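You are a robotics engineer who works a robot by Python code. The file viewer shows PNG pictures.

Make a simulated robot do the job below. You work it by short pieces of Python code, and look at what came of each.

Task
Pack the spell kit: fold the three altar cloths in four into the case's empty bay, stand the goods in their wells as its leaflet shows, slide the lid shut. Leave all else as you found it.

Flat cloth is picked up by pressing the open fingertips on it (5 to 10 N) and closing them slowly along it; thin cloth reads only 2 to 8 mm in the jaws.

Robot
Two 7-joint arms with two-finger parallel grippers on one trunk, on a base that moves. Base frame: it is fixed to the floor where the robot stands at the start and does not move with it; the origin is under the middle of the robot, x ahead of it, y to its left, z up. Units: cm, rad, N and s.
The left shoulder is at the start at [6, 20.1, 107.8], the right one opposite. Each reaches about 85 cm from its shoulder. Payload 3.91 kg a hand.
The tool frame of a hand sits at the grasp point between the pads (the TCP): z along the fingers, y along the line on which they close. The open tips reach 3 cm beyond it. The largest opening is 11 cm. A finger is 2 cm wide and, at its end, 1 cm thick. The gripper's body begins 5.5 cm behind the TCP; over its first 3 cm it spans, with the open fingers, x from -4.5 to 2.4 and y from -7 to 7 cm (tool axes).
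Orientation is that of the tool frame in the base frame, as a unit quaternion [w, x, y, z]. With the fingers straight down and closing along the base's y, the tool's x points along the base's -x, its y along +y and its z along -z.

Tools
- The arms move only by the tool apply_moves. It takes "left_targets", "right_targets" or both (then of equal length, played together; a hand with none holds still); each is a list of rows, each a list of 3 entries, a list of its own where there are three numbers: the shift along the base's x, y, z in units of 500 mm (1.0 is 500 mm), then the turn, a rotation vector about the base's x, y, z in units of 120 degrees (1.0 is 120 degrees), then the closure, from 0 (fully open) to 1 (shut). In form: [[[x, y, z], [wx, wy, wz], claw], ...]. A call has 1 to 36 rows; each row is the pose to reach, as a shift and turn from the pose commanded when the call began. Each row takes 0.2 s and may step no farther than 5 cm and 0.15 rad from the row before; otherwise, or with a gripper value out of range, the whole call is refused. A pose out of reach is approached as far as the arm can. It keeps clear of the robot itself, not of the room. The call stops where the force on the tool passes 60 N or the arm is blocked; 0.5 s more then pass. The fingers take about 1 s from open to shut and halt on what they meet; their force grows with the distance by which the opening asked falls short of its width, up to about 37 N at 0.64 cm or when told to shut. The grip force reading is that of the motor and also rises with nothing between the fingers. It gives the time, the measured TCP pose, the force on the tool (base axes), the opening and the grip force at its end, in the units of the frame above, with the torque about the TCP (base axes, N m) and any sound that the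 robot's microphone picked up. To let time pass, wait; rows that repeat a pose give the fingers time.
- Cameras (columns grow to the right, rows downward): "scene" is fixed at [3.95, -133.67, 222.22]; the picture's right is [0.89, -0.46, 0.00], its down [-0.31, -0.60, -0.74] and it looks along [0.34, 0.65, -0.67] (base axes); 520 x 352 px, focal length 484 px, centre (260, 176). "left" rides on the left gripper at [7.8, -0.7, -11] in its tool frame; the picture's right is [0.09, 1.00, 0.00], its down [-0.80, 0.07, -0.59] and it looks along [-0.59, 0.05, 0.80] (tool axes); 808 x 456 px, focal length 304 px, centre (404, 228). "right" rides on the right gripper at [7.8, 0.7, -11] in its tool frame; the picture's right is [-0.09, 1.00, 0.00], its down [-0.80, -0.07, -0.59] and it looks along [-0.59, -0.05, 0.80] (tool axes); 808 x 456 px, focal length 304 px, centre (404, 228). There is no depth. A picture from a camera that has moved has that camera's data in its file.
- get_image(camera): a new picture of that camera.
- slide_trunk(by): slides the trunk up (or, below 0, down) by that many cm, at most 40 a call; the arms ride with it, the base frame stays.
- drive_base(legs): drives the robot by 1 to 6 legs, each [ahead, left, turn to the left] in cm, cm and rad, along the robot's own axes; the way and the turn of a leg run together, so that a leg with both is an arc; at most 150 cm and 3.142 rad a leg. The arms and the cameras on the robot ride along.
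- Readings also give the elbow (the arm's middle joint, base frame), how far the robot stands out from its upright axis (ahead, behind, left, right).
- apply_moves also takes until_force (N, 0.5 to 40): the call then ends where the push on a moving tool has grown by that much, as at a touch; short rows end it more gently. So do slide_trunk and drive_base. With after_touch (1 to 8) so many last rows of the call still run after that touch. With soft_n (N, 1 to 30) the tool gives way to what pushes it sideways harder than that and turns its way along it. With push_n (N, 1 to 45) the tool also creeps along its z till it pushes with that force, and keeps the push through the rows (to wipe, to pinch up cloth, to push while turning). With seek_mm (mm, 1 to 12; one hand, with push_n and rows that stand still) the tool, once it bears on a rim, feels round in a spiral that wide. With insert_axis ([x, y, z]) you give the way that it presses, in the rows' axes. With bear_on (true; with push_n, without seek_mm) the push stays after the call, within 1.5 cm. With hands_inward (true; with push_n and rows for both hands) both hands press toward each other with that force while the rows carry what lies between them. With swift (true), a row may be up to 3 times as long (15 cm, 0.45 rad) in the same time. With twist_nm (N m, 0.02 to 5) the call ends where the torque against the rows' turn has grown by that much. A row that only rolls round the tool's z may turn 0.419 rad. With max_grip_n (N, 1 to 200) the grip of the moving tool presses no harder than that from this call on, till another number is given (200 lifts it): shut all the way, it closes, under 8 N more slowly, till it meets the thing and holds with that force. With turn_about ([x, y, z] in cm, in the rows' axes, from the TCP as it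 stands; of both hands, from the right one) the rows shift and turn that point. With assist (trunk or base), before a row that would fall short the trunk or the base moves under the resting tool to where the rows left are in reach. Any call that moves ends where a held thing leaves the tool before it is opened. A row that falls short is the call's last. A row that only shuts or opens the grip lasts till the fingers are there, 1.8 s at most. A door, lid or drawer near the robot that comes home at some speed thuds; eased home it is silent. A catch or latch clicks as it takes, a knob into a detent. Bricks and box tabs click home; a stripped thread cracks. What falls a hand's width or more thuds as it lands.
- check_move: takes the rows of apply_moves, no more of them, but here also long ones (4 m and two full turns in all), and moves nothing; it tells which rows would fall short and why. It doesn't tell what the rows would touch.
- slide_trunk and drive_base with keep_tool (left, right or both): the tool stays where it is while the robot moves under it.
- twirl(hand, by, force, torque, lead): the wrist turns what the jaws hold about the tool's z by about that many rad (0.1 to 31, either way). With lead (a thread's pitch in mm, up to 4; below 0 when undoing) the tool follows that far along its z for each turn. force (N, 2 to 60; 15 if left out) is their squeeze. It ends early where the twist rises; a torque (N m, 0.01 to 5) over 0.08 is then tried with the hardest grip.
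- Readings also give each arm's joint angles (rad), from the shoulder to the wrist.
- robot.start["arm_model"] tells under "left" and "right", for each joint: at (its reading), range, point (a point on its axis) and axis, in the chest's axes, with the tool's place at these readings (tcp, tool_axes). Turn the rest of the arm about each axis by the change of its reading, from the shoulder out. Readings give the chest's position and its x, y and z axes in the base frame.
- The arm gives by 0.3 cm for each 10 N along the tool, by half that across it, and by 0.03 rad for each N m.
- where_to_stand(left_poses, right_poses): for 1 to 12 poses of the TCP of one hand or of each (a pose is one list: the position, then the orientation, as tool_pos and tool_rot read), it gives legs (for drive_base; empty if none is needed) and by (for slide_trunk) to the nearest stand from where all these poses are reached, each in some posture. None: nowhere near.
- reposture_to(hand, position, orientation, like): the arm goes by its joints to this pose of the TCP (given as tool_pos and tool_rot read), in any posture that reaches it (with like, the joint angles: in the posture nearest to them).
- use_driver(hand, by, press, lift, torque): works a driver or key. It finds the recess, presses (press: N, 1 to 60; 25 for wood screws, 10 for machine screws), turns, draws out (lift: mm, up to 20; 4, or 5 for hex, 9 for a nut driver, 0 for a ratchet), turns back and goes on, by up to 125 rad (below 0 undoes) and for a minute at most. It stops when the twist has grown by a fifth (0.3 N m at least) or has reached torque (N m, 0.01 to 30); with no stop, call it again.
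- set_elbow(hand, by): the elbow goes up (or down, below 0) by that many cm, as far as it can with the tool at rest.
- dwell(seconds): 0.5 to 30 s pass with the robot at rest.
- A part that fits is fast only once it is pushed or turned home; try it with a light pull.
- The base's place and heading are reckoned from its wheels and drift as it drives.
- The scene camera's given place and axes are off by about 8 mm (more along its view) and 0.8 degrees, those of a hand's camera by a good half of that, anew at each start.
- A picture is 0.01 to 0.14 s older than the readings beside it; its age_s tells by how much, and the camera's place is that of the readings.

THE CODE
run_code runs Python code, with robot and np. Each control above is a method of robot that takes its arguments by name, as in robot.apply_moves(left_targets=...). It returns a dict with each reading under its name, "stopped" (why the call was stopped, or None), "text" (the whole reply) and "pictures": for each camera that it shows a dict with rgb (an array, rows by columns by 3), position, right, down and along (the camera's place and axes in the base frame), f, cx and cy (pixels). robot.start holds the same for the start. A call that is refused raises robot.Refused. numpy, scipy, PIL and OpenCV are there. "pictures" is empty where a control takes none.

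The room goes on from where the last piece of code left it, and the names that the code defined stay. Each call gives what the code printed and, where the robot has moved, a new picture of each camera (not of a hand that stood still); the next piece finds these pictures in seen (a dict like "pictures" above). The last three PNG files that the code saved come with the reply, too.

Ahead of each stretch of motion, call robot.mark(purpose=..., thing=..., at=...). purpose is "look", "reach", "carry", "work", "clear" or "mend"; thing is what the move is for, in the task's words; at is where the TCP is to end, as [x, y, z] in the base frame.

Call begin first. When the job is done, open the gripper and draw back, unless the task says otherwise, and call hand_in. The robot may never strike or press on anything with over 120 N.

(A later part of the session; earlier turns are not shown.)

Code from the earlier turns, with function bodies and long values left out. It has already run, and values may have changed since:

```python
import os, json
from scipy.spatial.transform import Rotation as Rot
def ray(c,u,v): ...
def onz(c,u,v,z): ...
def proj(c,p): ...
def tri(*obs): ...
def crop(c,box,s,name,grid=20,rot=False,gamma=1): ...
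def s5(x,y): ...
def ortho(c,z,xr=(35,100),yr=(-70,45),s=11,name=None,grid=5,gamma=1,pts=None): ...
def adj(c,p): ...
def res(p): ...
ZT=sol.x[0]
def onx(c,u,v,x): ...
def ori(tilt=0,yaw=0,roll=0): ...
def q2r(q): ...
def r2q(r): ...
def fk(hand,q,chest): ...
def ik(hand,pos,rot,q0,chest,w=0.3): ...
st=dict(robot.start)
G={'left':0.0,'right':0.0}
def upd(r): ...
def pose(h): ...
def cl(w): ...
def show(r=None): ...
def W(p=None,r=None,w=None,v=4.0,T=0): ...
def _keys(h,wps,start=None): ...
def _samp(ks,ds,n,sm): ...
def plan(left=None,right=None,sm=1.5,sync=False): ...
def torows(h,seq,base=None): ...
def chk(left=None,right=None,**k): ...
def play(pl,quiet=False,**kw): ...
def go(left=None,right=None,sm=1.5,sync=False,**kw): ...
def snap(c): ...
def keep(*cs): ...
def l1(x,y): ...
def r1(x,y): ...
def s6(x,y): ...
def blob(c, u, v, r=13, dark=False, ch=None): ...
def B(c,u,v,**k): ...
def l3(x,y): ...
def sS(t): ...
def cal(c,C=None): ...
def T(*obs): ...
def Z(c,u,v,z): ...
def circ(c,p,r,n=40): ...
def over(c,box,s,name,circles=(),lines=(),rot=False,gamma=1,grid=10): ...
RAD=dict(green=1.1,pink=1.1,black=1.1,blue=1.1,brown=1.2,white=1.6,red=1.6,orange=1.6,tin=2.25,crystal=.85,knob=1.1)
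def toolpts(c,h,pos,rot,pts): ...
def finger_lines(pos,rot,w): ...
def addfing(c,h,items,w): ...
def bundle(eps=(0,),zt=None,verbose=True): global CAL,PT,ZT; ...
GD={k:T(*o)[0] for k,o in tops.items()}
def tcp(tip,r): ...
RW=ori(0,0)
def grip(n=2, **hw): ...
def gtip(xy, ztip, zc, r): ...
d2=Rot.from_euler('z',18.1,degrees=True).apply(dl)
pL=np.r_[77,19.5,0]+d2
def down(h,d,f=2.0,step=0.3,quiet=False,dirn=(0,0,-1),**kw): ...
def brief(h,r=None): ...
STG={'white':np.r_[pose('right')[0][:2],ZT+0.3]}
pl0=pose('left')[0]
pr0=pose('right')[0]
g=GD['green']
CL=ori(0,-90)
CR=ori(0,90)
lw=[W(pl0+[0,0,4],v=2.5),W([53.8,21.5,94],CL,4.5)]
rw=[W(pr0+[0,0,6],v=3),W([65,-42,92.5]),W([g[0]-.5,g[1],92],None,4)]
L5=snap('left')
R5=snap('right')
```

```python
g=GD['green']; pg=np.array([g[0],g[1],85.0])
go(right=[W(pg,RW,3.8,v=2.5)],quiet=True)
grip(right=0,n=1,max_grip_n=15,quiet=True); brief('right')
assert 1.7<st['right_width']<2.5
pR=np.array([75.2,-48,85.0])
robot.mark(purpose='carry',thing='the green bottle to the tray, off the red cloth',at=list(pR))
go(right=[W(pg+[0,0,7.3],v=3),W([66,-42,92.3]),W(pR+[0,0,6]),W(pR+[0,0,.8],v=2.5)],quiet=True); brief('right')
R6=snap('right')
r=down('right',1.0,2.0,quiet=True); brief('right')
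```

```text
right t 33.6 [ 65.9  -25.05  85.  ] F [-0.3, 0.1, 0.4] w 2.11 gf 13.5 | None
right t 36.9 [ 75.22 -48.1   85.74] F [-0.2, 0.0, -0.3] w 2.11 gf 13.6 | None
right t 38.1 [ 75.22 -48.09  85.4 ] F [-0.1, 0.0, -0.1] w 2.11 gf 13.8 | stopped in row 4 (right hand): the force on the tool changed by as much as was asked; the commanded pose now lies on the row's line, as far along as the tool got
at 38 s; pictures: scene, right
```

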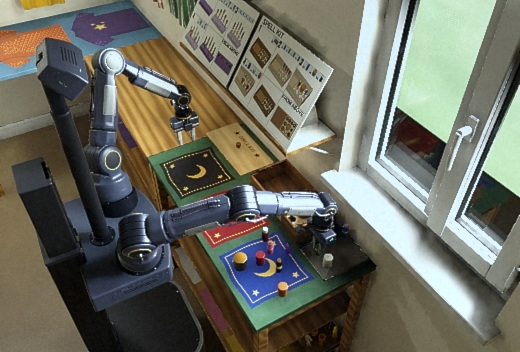

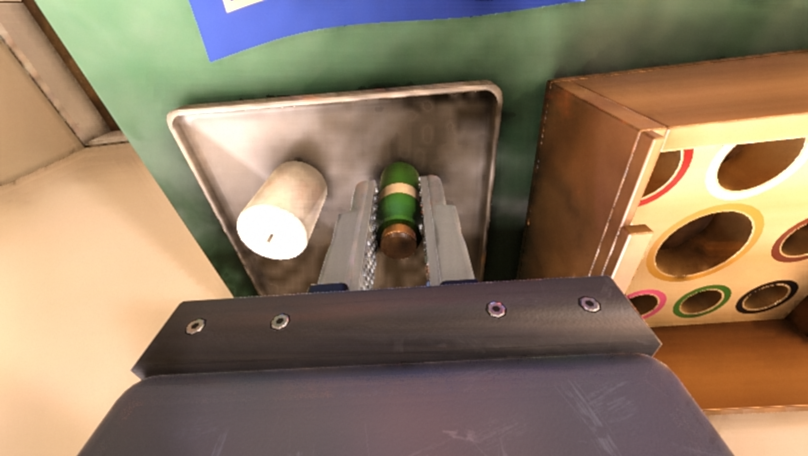

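```python
R7,=keep('right')
STG['green']=np.r_[pose('right')[0][:2],ZT+0.35]
robot.mark(purpose='clear',thing='the green bottle',at=list(pose('right')[0]+[0,0,7]))
grip(right=3.8,n=1,quiet=True)
pr0=pose('right')[0]
XM=53.65
rw=[W(pr0+[0,0,7],v=3),W([63,-38,94],ori(0,15)),W([XM,3,92],CR,4.5),W([XM,6,84.2],v=3)]
lw=[W(T=18),W([XM,22,84.2],CL,4.5,v=2.5)]
chk(left=lw,right=rw)
robot.mark(purpose='reach',thing='the black altar cloth',at=[XM,6,82.8])
go(left=lw,right=rw)
```

```text
24 rows: every row is in reach
t 44.1 stopped: None
  left [53.68 22.06 84.19] z [-0. -0. -1.] y [ 1.  0. -0.] F [-1.0, 2.1, 3.9] w 4.53 gf 0.1 q [ 0.5   0.65  0.16  1.84 -0.74  0.65 -1.35] elb [35.0, 25.9, 129.7]
  right [53.64  6.04 84.22] z [-0. -0. -1.] y [-1.    0.01  0.  ] F [-0.7, 0.0, 1.0] w 4.4 gf 0.0 q [-0.57  1.33  0.36  1.22 -0.74  1.02 -0.34] elb [44.7, -19.0, 121.4]
  > left joints allow a turn about the tool's z of: [1.92, -5.76]
  > right joints allow a turn about the tool's z of: [4.189, -2.793]
  > robot x, y, heading: [11.27, -13.14, 0.006]
  > chest position: [11.26, -12.61, 107.85]
  > stops so far: 1
at 44 s; pictures: scene, right, left
```

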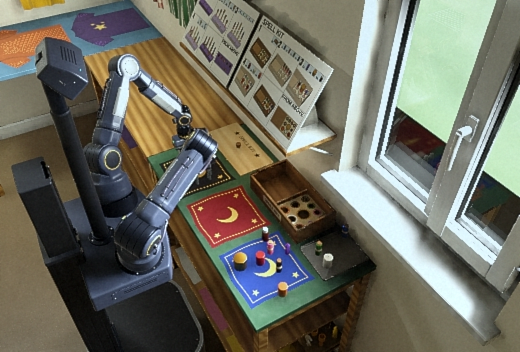

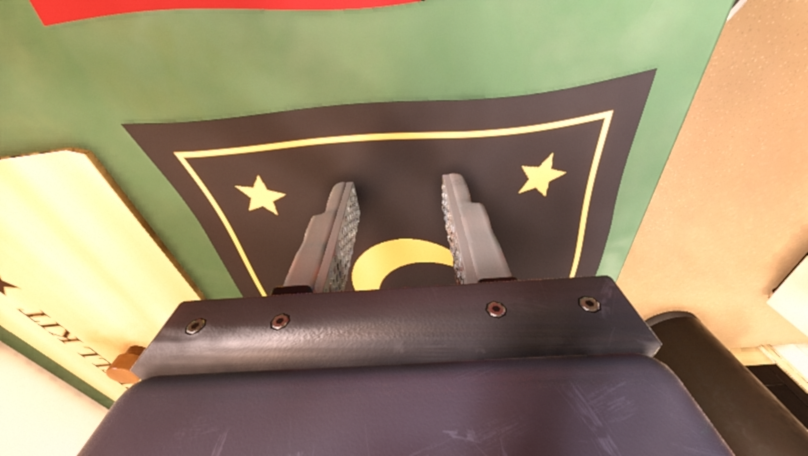

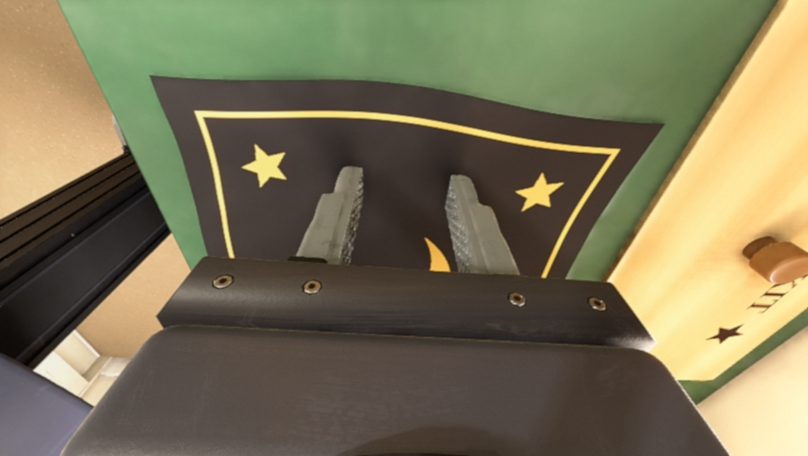

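```python
L6,R8=keep('left','right')
robot.mark(purpose='work',thing='pinch the black altar cloth on its middle line',at=[XM,6,82.8])
def both_down(hs,d,f=3,step=0.35):
    n=int(np.ceil(d/step)); return play({h:[(pose(h)[0]+[0,0,-d*(i+1)/n],pose(h)[1],G[h]) for i in range(n)] for h in hs},until_force=f,quiet=True)
r=both_down(('left','right'),2.0); brief('left'); brief('right')
def pinch(hs,push=9,n=8,pre=3,**kw):
    pl={h:[pose(h)+(G[h],)]*pre+[pose(h)+(G[h]+(1-G[h])*(i+1)/n,) for i in range(n)] for h in hs}
    return play(pl,push_n=push,max_grip_n=200,**kw)
r=pinch(('left','right'))
```

```text
left t 45.6 [53.63 22.13 83.1 ] F [-0.1, 0.4, 0.8] w 4.43 gf 0.1 | stopped in row 5 (right hand): the force on the tool changed by as much as was asked; the commanded pose now lies on the row's line, as far along as the tool got
right t 45.6 [53.66  6.16 83.13] F [0.3, 0.0, 0.5] w 4.4 gf 0.5 | stopped in row 5 (right hand): the force on the tool changed by as much as was asked; the commanded pose now lies on the row's line, as far along as the tool got
t 48.4 stopped: stopped in row 6 (right hand): the held thing left the tool; the commanded pose is now the measured one
  left [53.75 22.07 83.11] z [-0.  0. -1.] y [ 1.  0. -0.] F [-0.3, 0.1, 0.1] w 2.64 gf 0.1 q [ 0.5   0.68  0.14  1.84 -0.76  0.63 -1.34] elb [35.7, 26.0, 129.0]
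  right [53.68  6.09 83.14] z [-0.  0. -1.] y [-1.  0.  0.] F [-0.1, 0.2, 0.1] w 2.57 gf 0.0 q [-0.56  1.35  0.35  1.21 -0.75  0.99 -0.34] elb [44.9, -18.8, 120.8]
  > left joints allow a turn about the tool's z of: [1.92, -5.76]
  > right joints allow a turn about the tool's z of: [4.189, -2.793]
  > robot x, y, heading: [11.27, -13.14, 0.006]
  > chest position: [11.25, -12.61, 107.81]
  > stops so far: 1
  > stopped in row 6 (right hand): the held thing left the tool; the commanded pose is now the measured one
at 48 s; pictures: scene, right, left
```

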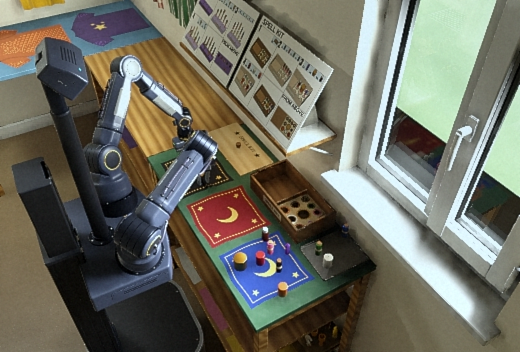

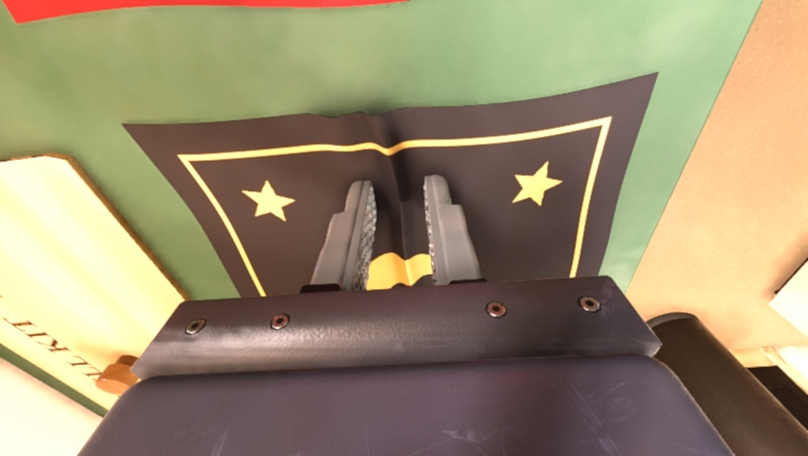

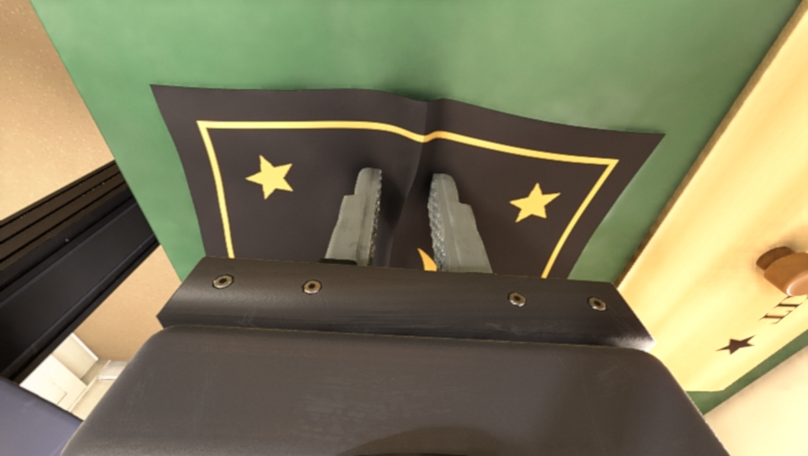

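```python
for h in G: G[h]=cl(st[h+'_width'])
r=pinch(('left','right'),n=4,pre=2)
```

```text
t 51.0 stopped: stopped in row 4 (left hand): the held thing left the tool; the commanded pose is now the measured one
  left [53.8  22.11 83.12] z [ 0. -0. -1.] y [1. 0. 0.] F [-0.3, 0.0, -0.1] w 1.33 gf 0.0 q [ 0.5   0.68  0.15  1.83 -0.75  0.63 -1.35] elb [35.6, 26.0, 129.0]
  right [53.75  6.16 83.12] z [-0.  0. -1.] y [-1.  0.  0.] F [0.1, 0.2, 2.0] w 1.05 gf 0.0 q [-0.57  1.35  0.35  1.21 -0.75  0.99 -0.34] elb [44.9, -18.7, 120.8]
  > left joints allow a turn about the tool's z of: [1.92, -5.76]
  > right joints allow a turn about the tool's z of: [4.189, -2.793]
  > robot x, y, heading: [11.28, -13.13, 0.006]
  > chest position: [11.26, -12.61, 107.81]
  > stops so far: 1
  > stopped in row 4 (left hand): the held thing left the tool; the commanded pose is now the measured one
at 51 s; pictures: scene, right, left
```

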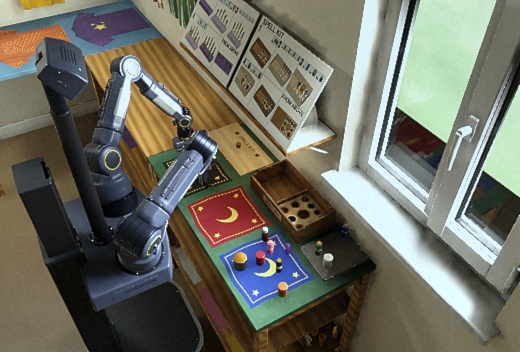

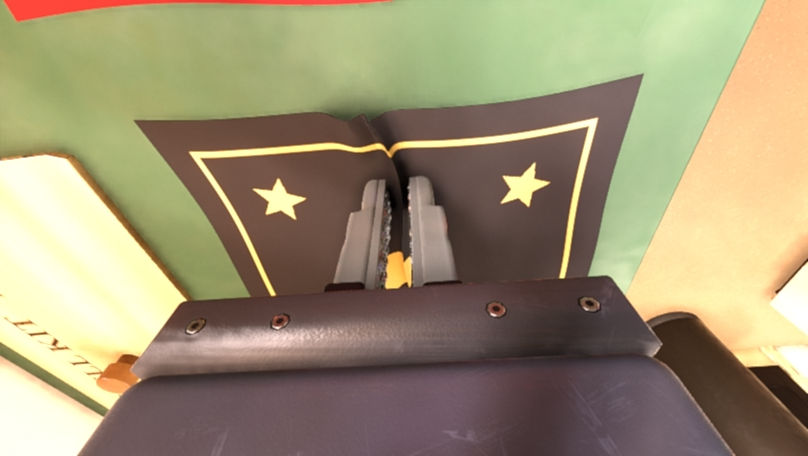

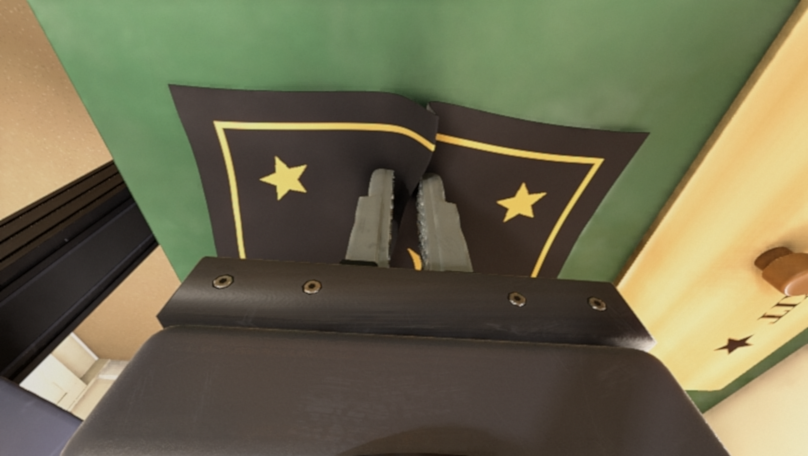

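```python
r=grip(left=0,right=0,n=1,max_grip_n=200)
```

```text
t 52.4 stopped: None
  left [53.76 22.16 83.12] z [ 0.  0. -1.] y [1. 0. 0.] F [-0.1, -0.2, 0.1] w 0.19 gf 36.5 q [ 0.5   0.68  0.14  1.84 -0.75  0.62 -1.35] elb [35.6, 26.0, 129.0]
  right [53.73  6.18 83.12] z [ 0.    0.01 -1.  ] y [-1.  0.  0.] F [-0.3, 0.0, 1.7] w 0.19 gf 37.0 q [-0.57  1.35  0.35  1.22 -0.75  0.98 -0.34] elb [44.9, -18.8, 120.8]
  > left joints allow a turn about the tool's z of: [1.92, -5.76]
  > right joints allow a turn about the tool's z of: [4.189, -2.793]
  > robot x, y, heading: [11.27, -13.14, 0.006]
  > chest position: [11.25, -12.6, 107.85]
  > stops so far: 1
at 52 s; pictures: scene, right, left
```

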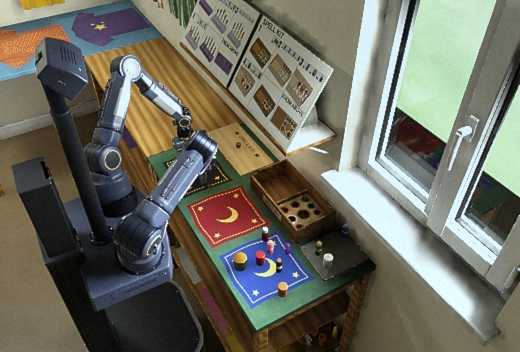

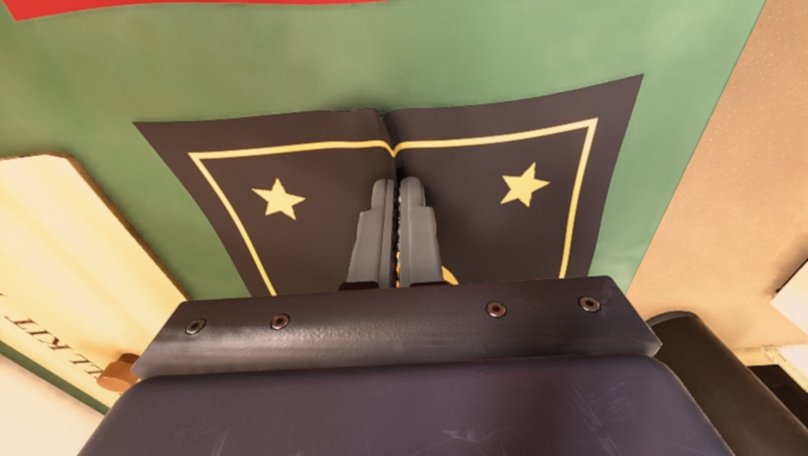

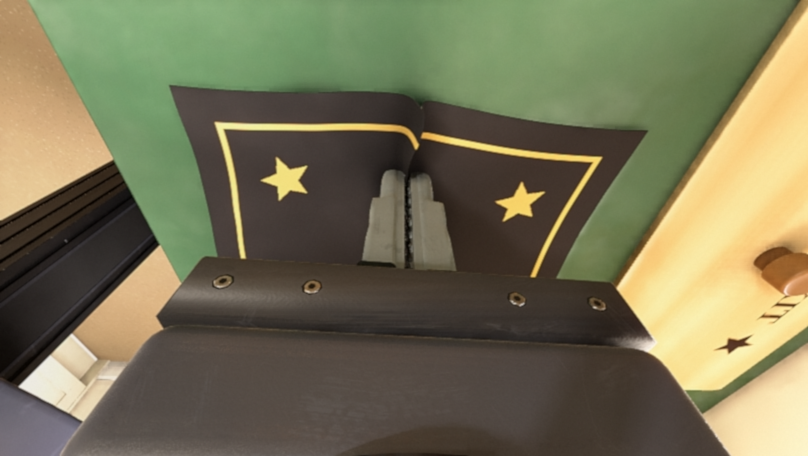

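```python
robot.mark(purpose='work',thing='fold the black altar cloth in half',at=[60,6.1,95.6])
go(left=[W([56,22.1,90],CL,v=2),W([60.5,22.1,95.6],v=2)],right=[W([56,6.1,90],CR,v=2),W([60.5,6.1,95.6],v=2)],sync=True)
Sx=snap('scene'); crop(Sx,(140,100,270,220),8,'a.png',grid=0,gamma=.7)
```

```text
t 54.7 stopped: None
  left [60.49 22.07 95.55] z [ 0. -0. -1.] y [1. 0. 0.] F [-0.3, -0.2, 0.0] w 0.19 gf 36.2 q [ 0.44  0.56  0.27  1.56 -0.58  1.03 -1.48] elb [33.4, 24.3, 132.1]
  right [60.48  6.13 95.6 ] z [ 0. -0. -1.] y [-1.  0. -0.] F [-0.1, 0.4, -0.3] w 0.19 gf 36.6 q [-0.58  1.27  0.4   0.88 -0.66  1.34 -0.56] elb [44.1, -19.7, 123.3]
  > left joints allow a turn about the tool's z of: [1.745, -5.411]
  > right joints allow a turn about the tool's z of: [4.014, -2.618]
  > robot x, y, heading: [11.27, -13.14, 0.006]
  > chest position: [11.27, -12.61, 107.85]
  > stops so far: 1
at 55 s; pictures: scene, right, left, a.png
```

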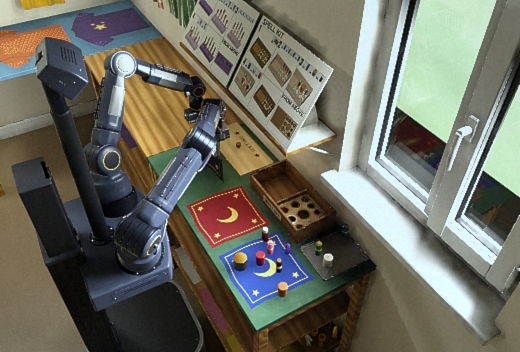

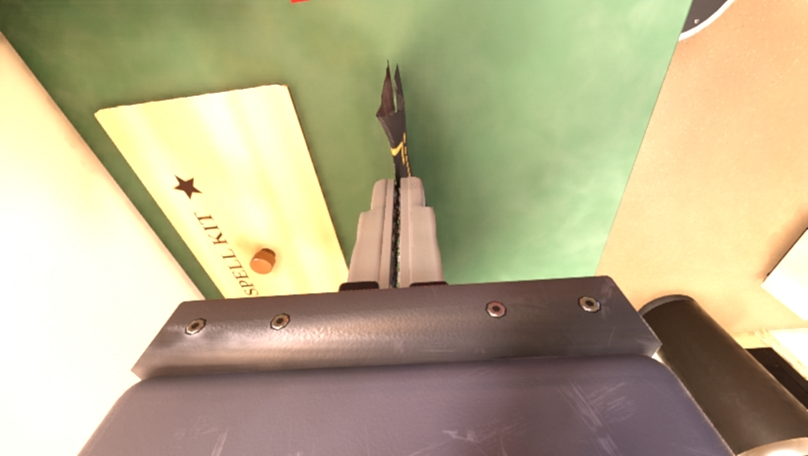

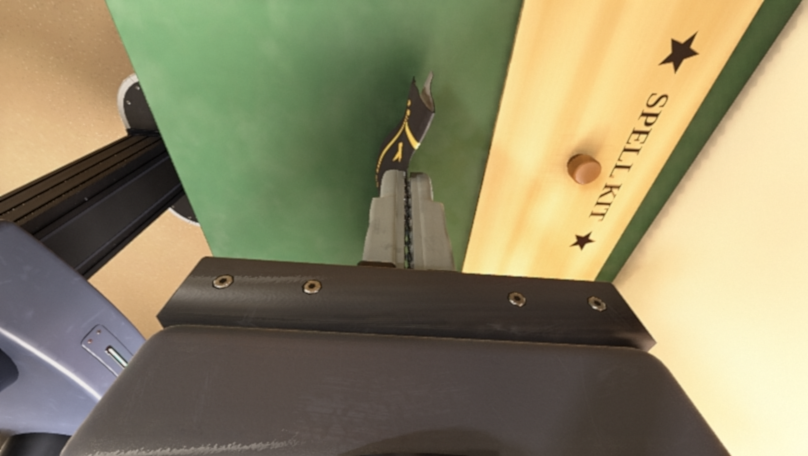

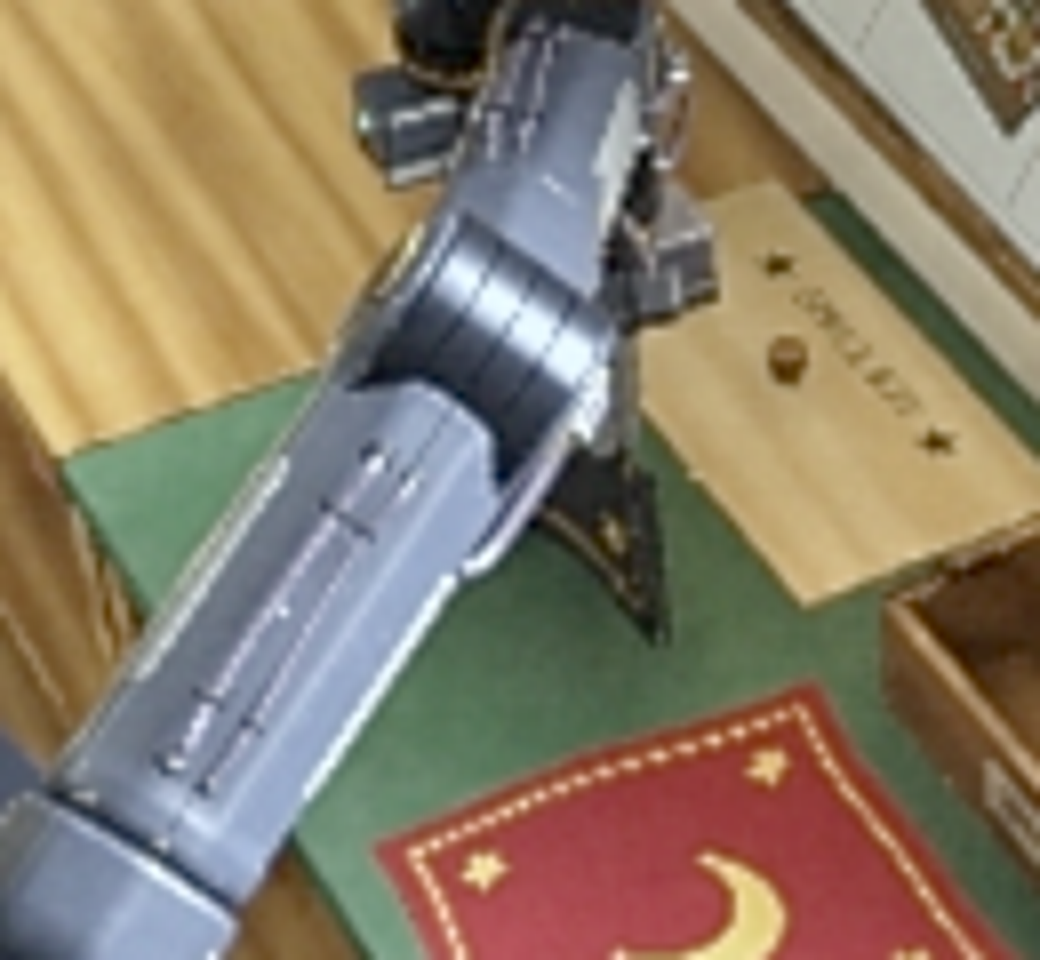

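```python
def ty(a,r): return Rot.from_euler('y',-a,degrees=True)*r
def laydown(yl,yr,x0=60.5,yaw=0):
    prof=[(-1.2,90.6,3),(-5.5,86.4,12),(-10,82.6,24),(-12.8,81.0,30)]
    f=lambda y,C:[W(tcp([x0+dx,y,z],ty(a,C)),ty(a,C),v=1.5) for dx,z,a in prof]
    return f(yl,CL),f(yr,CR)
lw,rw=laydown(22.15,6.05)
chk(left=lw,right=rw,sync=True)
robot.mark(purpose='work',thing='fold the black altar cloth in half',at=list(rw[-1]['p']))
go(left=lw,right=rw,sync=True)
```

```text
15 rows: every row is in reach
t 59.4 stopped: None
  left [46.24 22.16 83.57] z [ 0.5   0.01 -0.87] y [ 0.87 -0.    0.5 ] F [1.0, -1.9, -1.2] w 0.19 gf 36.5 q [ 0.08  0.66 -0.72  2.37 -0.8  -0.59 -1.36] elb [37.7, 18.0, 132.4]
  right [46.26  6.06 83.58] z [ 0.5   0.   -0.87] y [-0.87 -0.   -0.5 ] F [-0.5, 1.4, -0.1] w 0.19 gf 37.0 q [-1.09  1.24 -0.03  1.67 -1.2   0.64  0.54] elb [31.9, -10.1, 127.9]
  > left joints allow a turn about the tool's z of: [2.094, -6.283]
  > right joints allow a turn about the tool's z of: [3.491, -3.491]
  > robot x, y, heading: [11.27, -13.14, 0.006]
  > chest position: [11.19, -12.6, 107.85]
  > stops so far: 1
at 59 s; pictures: scene, right, left
```

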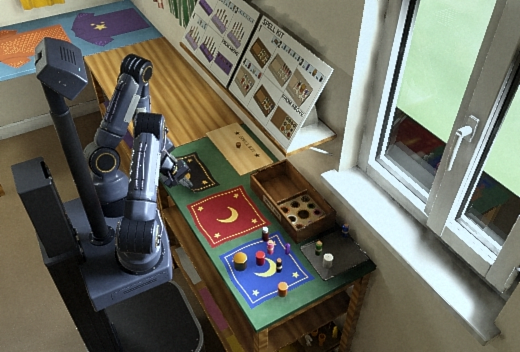

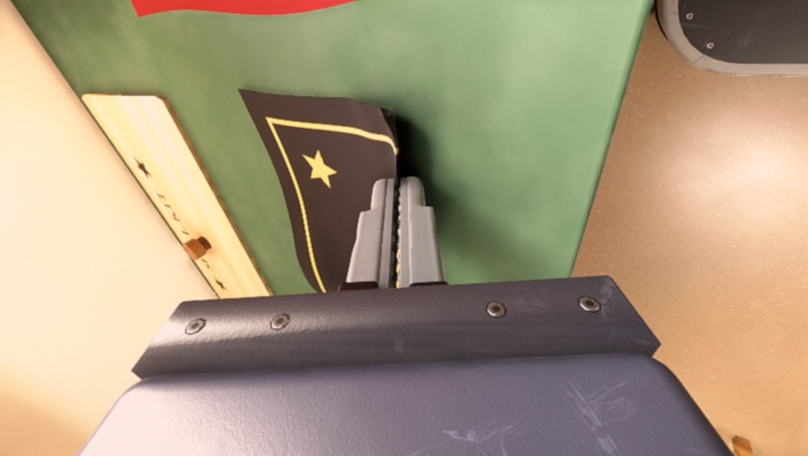

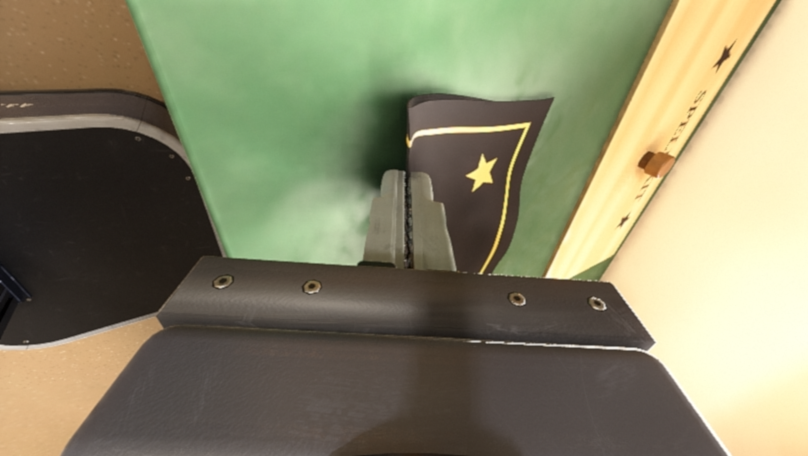

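```python
robot.mark(purpose='clear',thing='the black altar cloth',at=list(pose('right')[0]+[-3,0,5]))
pl0,rl0=pose('left'); pr0,rr0=pose('right')
F45=ori(45)
lw=[W(pl0+[0,0,.5],None,1.6,T=2.5),W(pl0+[-2.5,0,4.5],None,2.5,v=2),W(tcp([51,14,87],F45),F45,5.5)]
rw=[W(pr0+[0,0,.5],None,1.6,T=2.5),W(pr0+[-2.5,0,4.5],None,2.5,v=2),W([47,-12,94],ty(10,CR),4.5),W([50,-36,97],CR,4.5)]
chk(left=lw,right=rw)
go(left=lw,right=rw)
L7=snap('left');R9=snap('right');S6=snap('scene')
_=ortho(cal(L7),ZT+.2,(42,68),(-3,31),30,'a.png',grid=2)
```

```text
19 rows: every row is in reach
t 64.1 stopped: None
  left [48.89 13.93 89.19] z [ 0.71 -0.   -0.71] y [ 0.  1. -0.] F [2.1, -2.7, -4.7] w 5.36 gf 0.1 q [ 0.14  0.53 -0.3   2.56 -0.22 -0.79 -0.26] elb [33.9, 19.7, 134.4]
  right [ 49.92 -36.11  97.  ] z [ 0. -0. -1.] y [-1.  0. -0.] F [0.1, 0.4, -0.1] w 4.59 gf 0.1 q [ 0.16  0.32  0.19  2.04 -0.55  0.88 -1.17] elb [27.5, -45.5, 137.4]
  > left joints allow a turn about the tool's z of: [4.538, -5.585]
  > right joints allow a turn about the tool's z of: [5.585, -2.269]
  > robot x, y, heading: [11.27, -13.14, 0.006]
  > chest position: [11.18, -12.76, 107.85]
  > stops so far: 1
at 64 s; pictures: scene, right, left, a.png
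```

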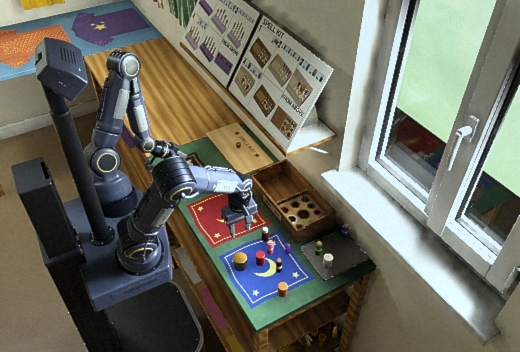

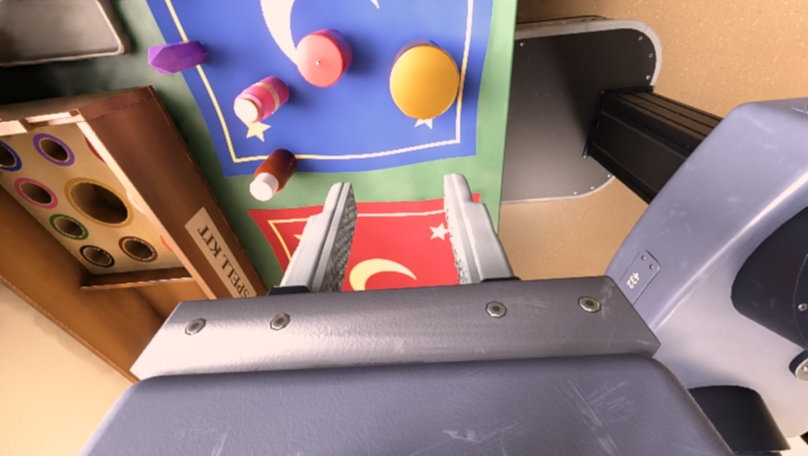

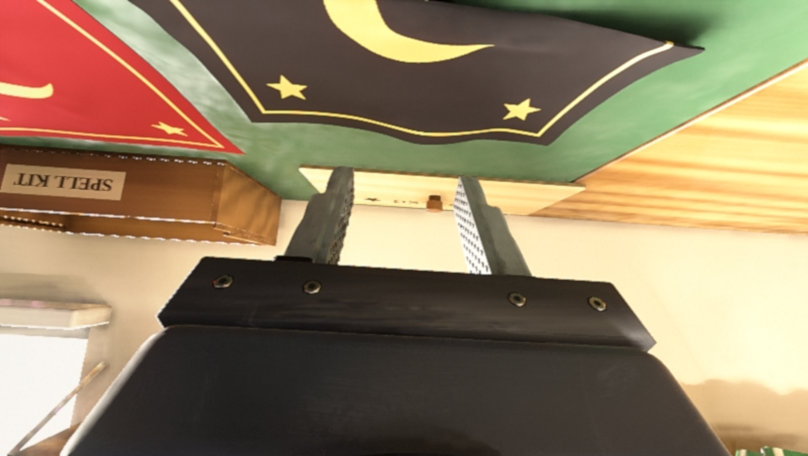

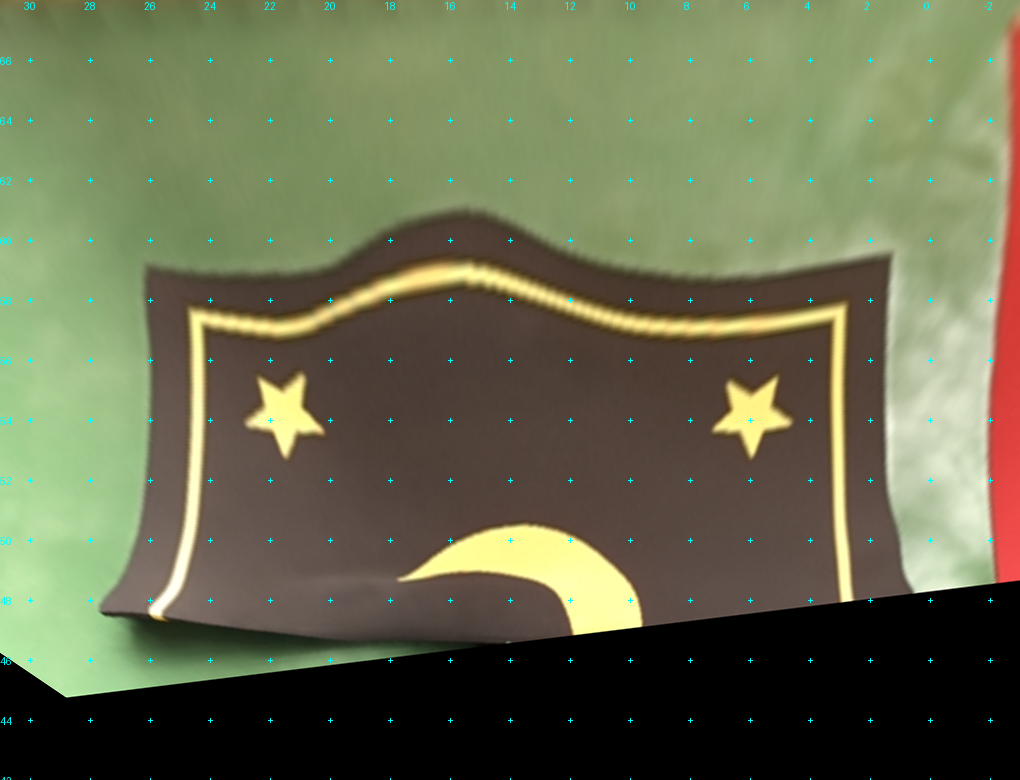

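```python
tp=np.array([53.2,13.75,82.2])
robot.mark(purpose='reach',thing='the middle of the half-folded black altar cloth',at=list(tcp(tp-[0,0,1.2],F45)))
go(left=[W(tcp(tp,F45),F45,5.5,v=2.5)],quiet=True); brief('left')
r=down('left',2.0,3,quiet=True); brief('left'); print('tip corner z',(pose('left')[0]+pose('left')[1].apply([1,0,3])).round(2))
robot.mark(purpose='work',thing='pinch the half-folded black altar cloth',at=list(pose('left')[0]))
def pinch(hs,push=8,pre=3,mg=30,**kw):
    pl={h:[pose(h)+(G[h],)]*pre+[pose(h)+(1.0,)] for h in hs}
    return play(pl,push_n=push,max_grip_n=mg,**kw)
try:
    r=pinch(('left',),insert_axis=[0,0,-1])
except robot.Refused as e: print('refused',e)
```

```text
left t 65.2 [51.04 13.67 84.32] F [2.4, -3.1, -4.9] w 5.36 gf 0.2 | None
left t 67.0 [51.05 13.71 82.95] F [-0.4, 0.8, 1.8] w 5.36 gf 0.0 | stopped in row 7 (left hand): the force on the tool changed by as much as was asked; the commanded pose now lies on the row's line, as far along as the tool got
tip corner z [52.48 13.72 80.13]
t 69.8 stopped: None
  left [51.1  13.66 82.92] z [ 0.72  0.   -0.7 ] y [-0.  1.  0.] F [-0.3, 1.2, 7.9] w 0.19 gf 37.5 q [ 0.2   0.84 -0.27  2.43 -0.2  -0.99 -0.24] elb [41.6, 19.8, 127.4]
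  right [ 49.94 -36.05  97.03] z [ 0. -0. -1.] y [-1.  0. -0.] F [0.0, 0.2, -0.1] w 4.59 gf 0.1 q [ 0.16  0.32  0.2   2.04 -0.55  0.88 -1.17] elb [27.5, -45.4, 137.4]
  > left joints allow a turn about the tool's z of: [4.363, -5.585]
  > robot x, y, heading: [11.27, -13.13, 0.006]
  > chest position: [11.17, -12.77, 107.85]
  > stops so far: 1
at 70 s; pictures: scene, left
```

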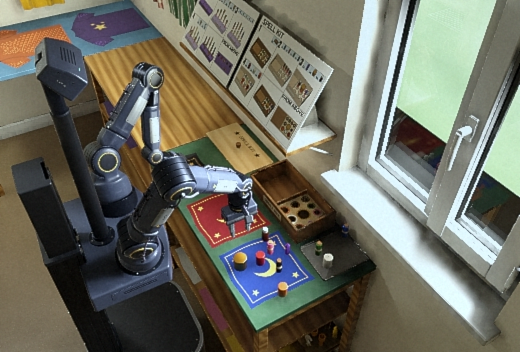

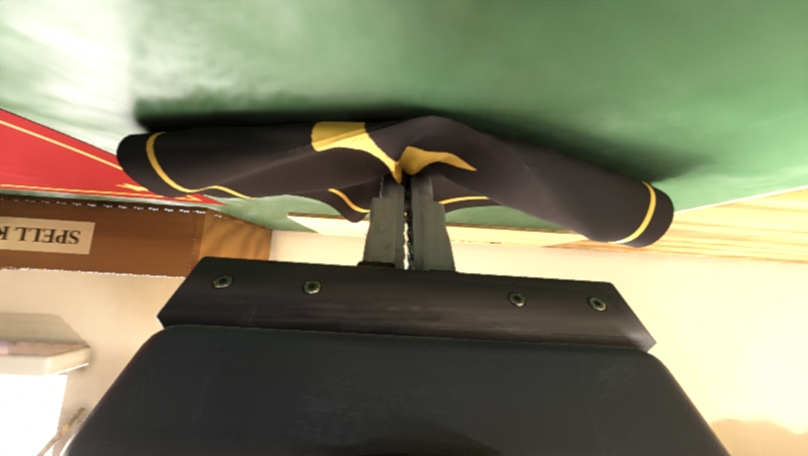

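```python
p0=pose('left')[0]
robot.mark(purpose='work',thing='fold the black altar cloth in four',at=list(p0+[0,0,7]))
go(left=[W(p0+[0,0,7],F45,v=1.5)])
Sx=snap('scene'); crop(Sx,(140,100,270,220),8,'a.png',grid=0,gamma=.7)
```

```text
t 71.8 stopped: None
  left [51.04 13.71 89.68] z [ 0.7  -0.   -0.71] y [-0.  1. -0.] F [0.1, 0.2, 0.0] w 0.19 gf 36.8 q [ 0.09  0.52 -0.28  2.5  -0.15 -0.7  -0.26] elb [33.6, 18.9, 135.0]
  right [ 49.95 -36.04  97.04] z [ 0. -0. -1.] y [-1.  0. -0.] F [0.2, 0.2, 0.0] w 4.59 gf 0.2 q [ 0.16  0.32  0.2   2.04 -0.55  0.88 -1.17] elb [27.5, -45.4, 137.4]
  > left joints allow a turn about the tool's z of: [4.538, -5.585]
  > robot x, y, heading: [11.27, -13.14, 0.006]
  > chest position: [11.19, -12.76, 107.84]
  > stops so far: 1
at 72 s; pictures: scene, left, a.png
```

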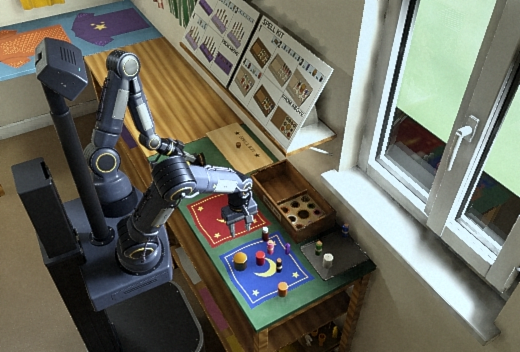

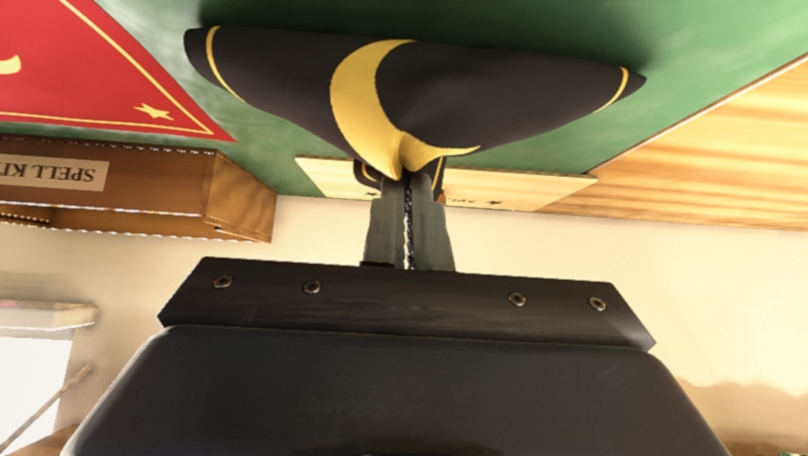

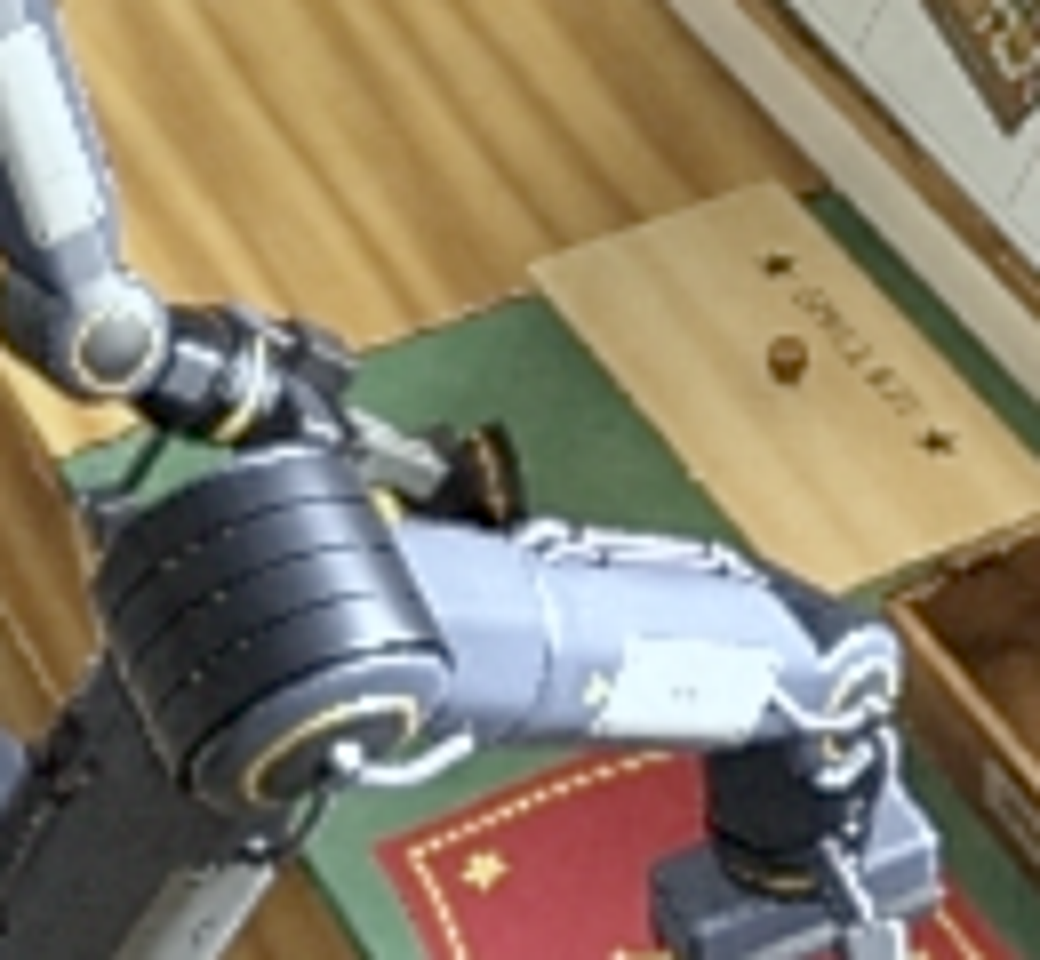

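```python
L8,=keep('left')
print(sorted(os.listdir('pics'))[-12:])
robot.mark(purpose='mend',thing='lay the black altar cloth back, as only its top layer was pinched',at=list(p0+[0,0,.4]))
go(left=[W(p0+[0,0,.35],F45,v=1.5)],quiet=True); brief('left')
L9=snap('left')
```

```text
['072_right.json', '072_right.png', '072_scene.json', '072_scene.png', '074_scene.json', '074_scene.png', '075_left.json', '075_left.png', '075_right.json', '075_right.png', '075_scene.json', '075_scene.png']
left t 73.4 [51.08 13.63 83.17] F [-0.1, 0.0, 0.4] w 0.19 gf 36.8 | None
at 73 s; pictures: scene, left
```

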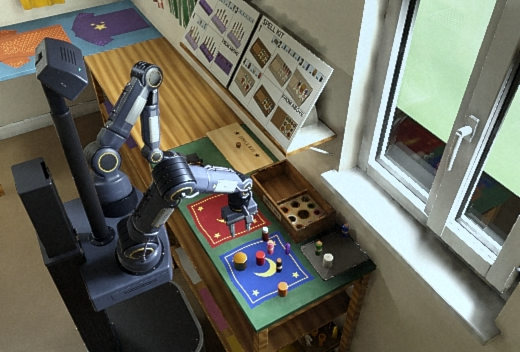

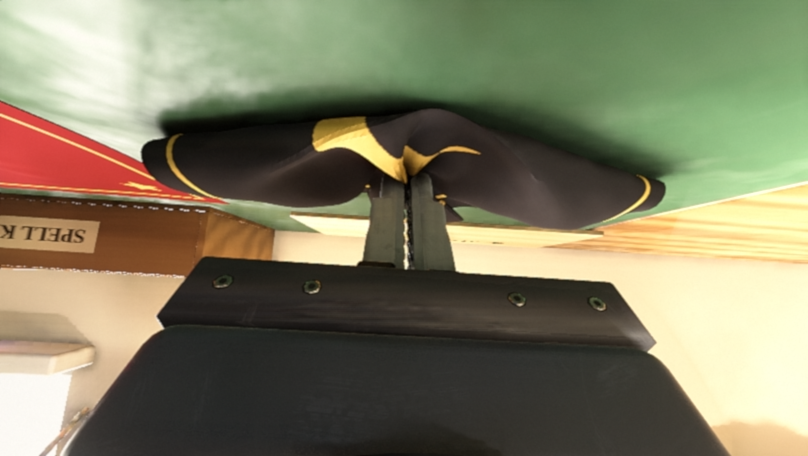

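```python
p,r_=pose('left'); pd=np.r_[p[:2],82.88]
robot.mark(purpose='mend',thing='smooth the pleat out of the black altar cloth',at=list(pd))
play({'left':[(pd,F45,1.0),(pd,F45,cl(6.5))]},quiet=True); brief('left')
F10=ori(10)
go(left=[W(pd+[-.5,0,3],v=2),W(tcp([50,13.7,89],F10),F10,6.5)])
L10=snap('left')
_=ortho(cal(L10),ZT+.2,(40,66),(-3,31),30,'a.png',grid=2,gamma=.8)
```

```text
left t 74.4 [51.09 13.63 82.98] F [-0.2, -0.7, 2.4] w 6.51 gf 0.0 | None
t 77.1 stopped: None
  left [49.5  13.78 91.86] z [ 0.17 -0.   -0.99] y [ 0.  1. -0.] F [-1.4, 1.3, 0.7] w 6.51 gf 0.1 q [-0.54  0.47 -0.83  2.19  0.11  0.38 -0.32] elb [30.2, 10.3, 138.9]
  right [ 49.94 -36.06  97.03] z [ 0. -0. -1.] y [-1.  0. -0.] F [-0.2, 0.4, -0.1] w 4.59 gf 0.1 q [ 0.16  0.32  0.2   2.04 -0.55  0.88 -1.17] elb [27.5, -45.4, 137.5]
  > left joints allow a turn about the tool's z of: [3.491, -4.363]
  > robot x, y, heading: [11.27, -13.14, 0.006]
  > chest position: [11.19, -12.78, 107.84]
  > stops so far: 1
at 77 s; pictures: scene, left, a.png
```

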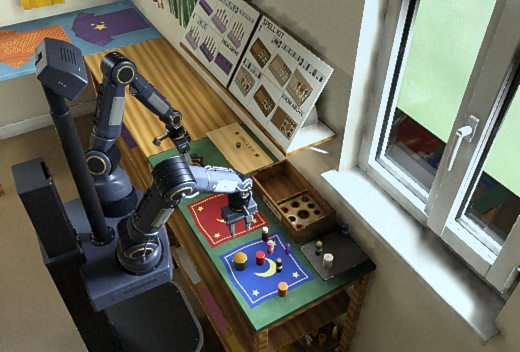

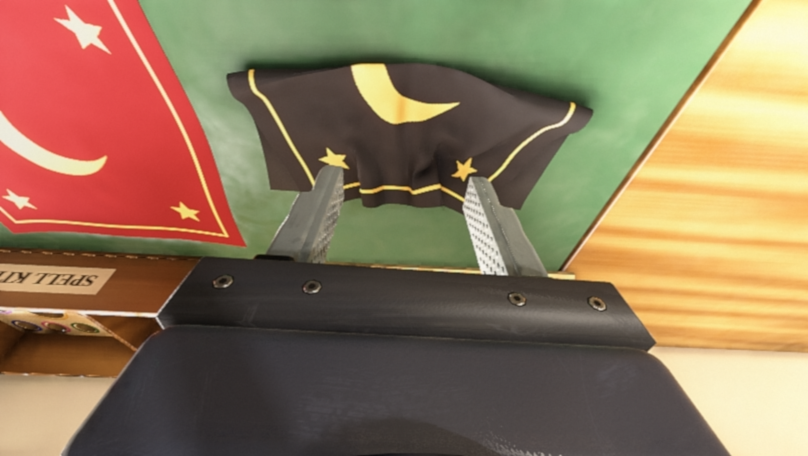

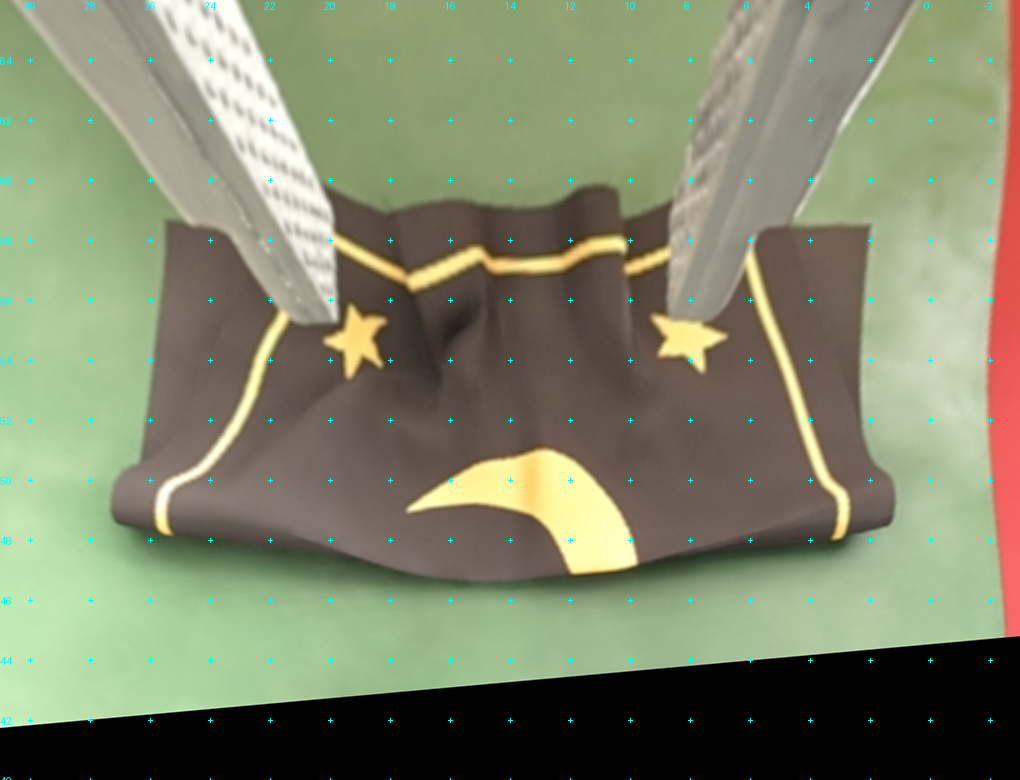

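```python
ZC=83.12  # TCP height at which upright fingertips touch the cloth
xc=47.3
lw=[W([xc,22.8,90],CL,4.0),W([xc,22.8,85.6],v=2.5)]
rw=[W([48,-12,94]),W([xc,4.7,90],CR,4.0),W([xc,4.7,85.6],v=2.5)]
chk(left=lw,right=rw)
robot.mark(purpose='mend',thing='take the black altar cloth by its crease to let the rucks hang out',at=[xc,4.7,ZC])
go(left=lw,right=rw)
L11,R11=snap('left'),snap('right')
```

```text
15 rows: every row is in reach
t 81.2 stopped: None
  left [47.3  22.78 85.63] z [-0. -0. -1.] y [ 1.  0. -0.] F [-2.7, 3.1, 4.8] w 4.12 gf 0.0 q [ 0.15  0.53 -0.38  2.05 -0.27  0.45 -1.8 ] elb [33.9, 19.7, 134.4]
  right [47.29  4.7  85.6 ] z [ 0.01 -0.   -1.  ] y [-1.    0.   -0.01] F [0.1, 0.3, 0.0] w 4.0 gf 0.0 q [-0.7   1.19  0.23  1.48 -0.63  0.86 -0.25] elb [41.0, -18.3, 126.6]
  > left joints allow a turn about the tool's z of: [1.745, -5.236]
  > right joints allow a turn about the tool's z of: [4.363, -2.967]
  > robot x, y, heading: [11.27, -13.14, 0.006]
  > chest position: [11.22, -12.63, 107.78]
  > stops so far: 1
at 81 s; pictures: scene, right, left
```

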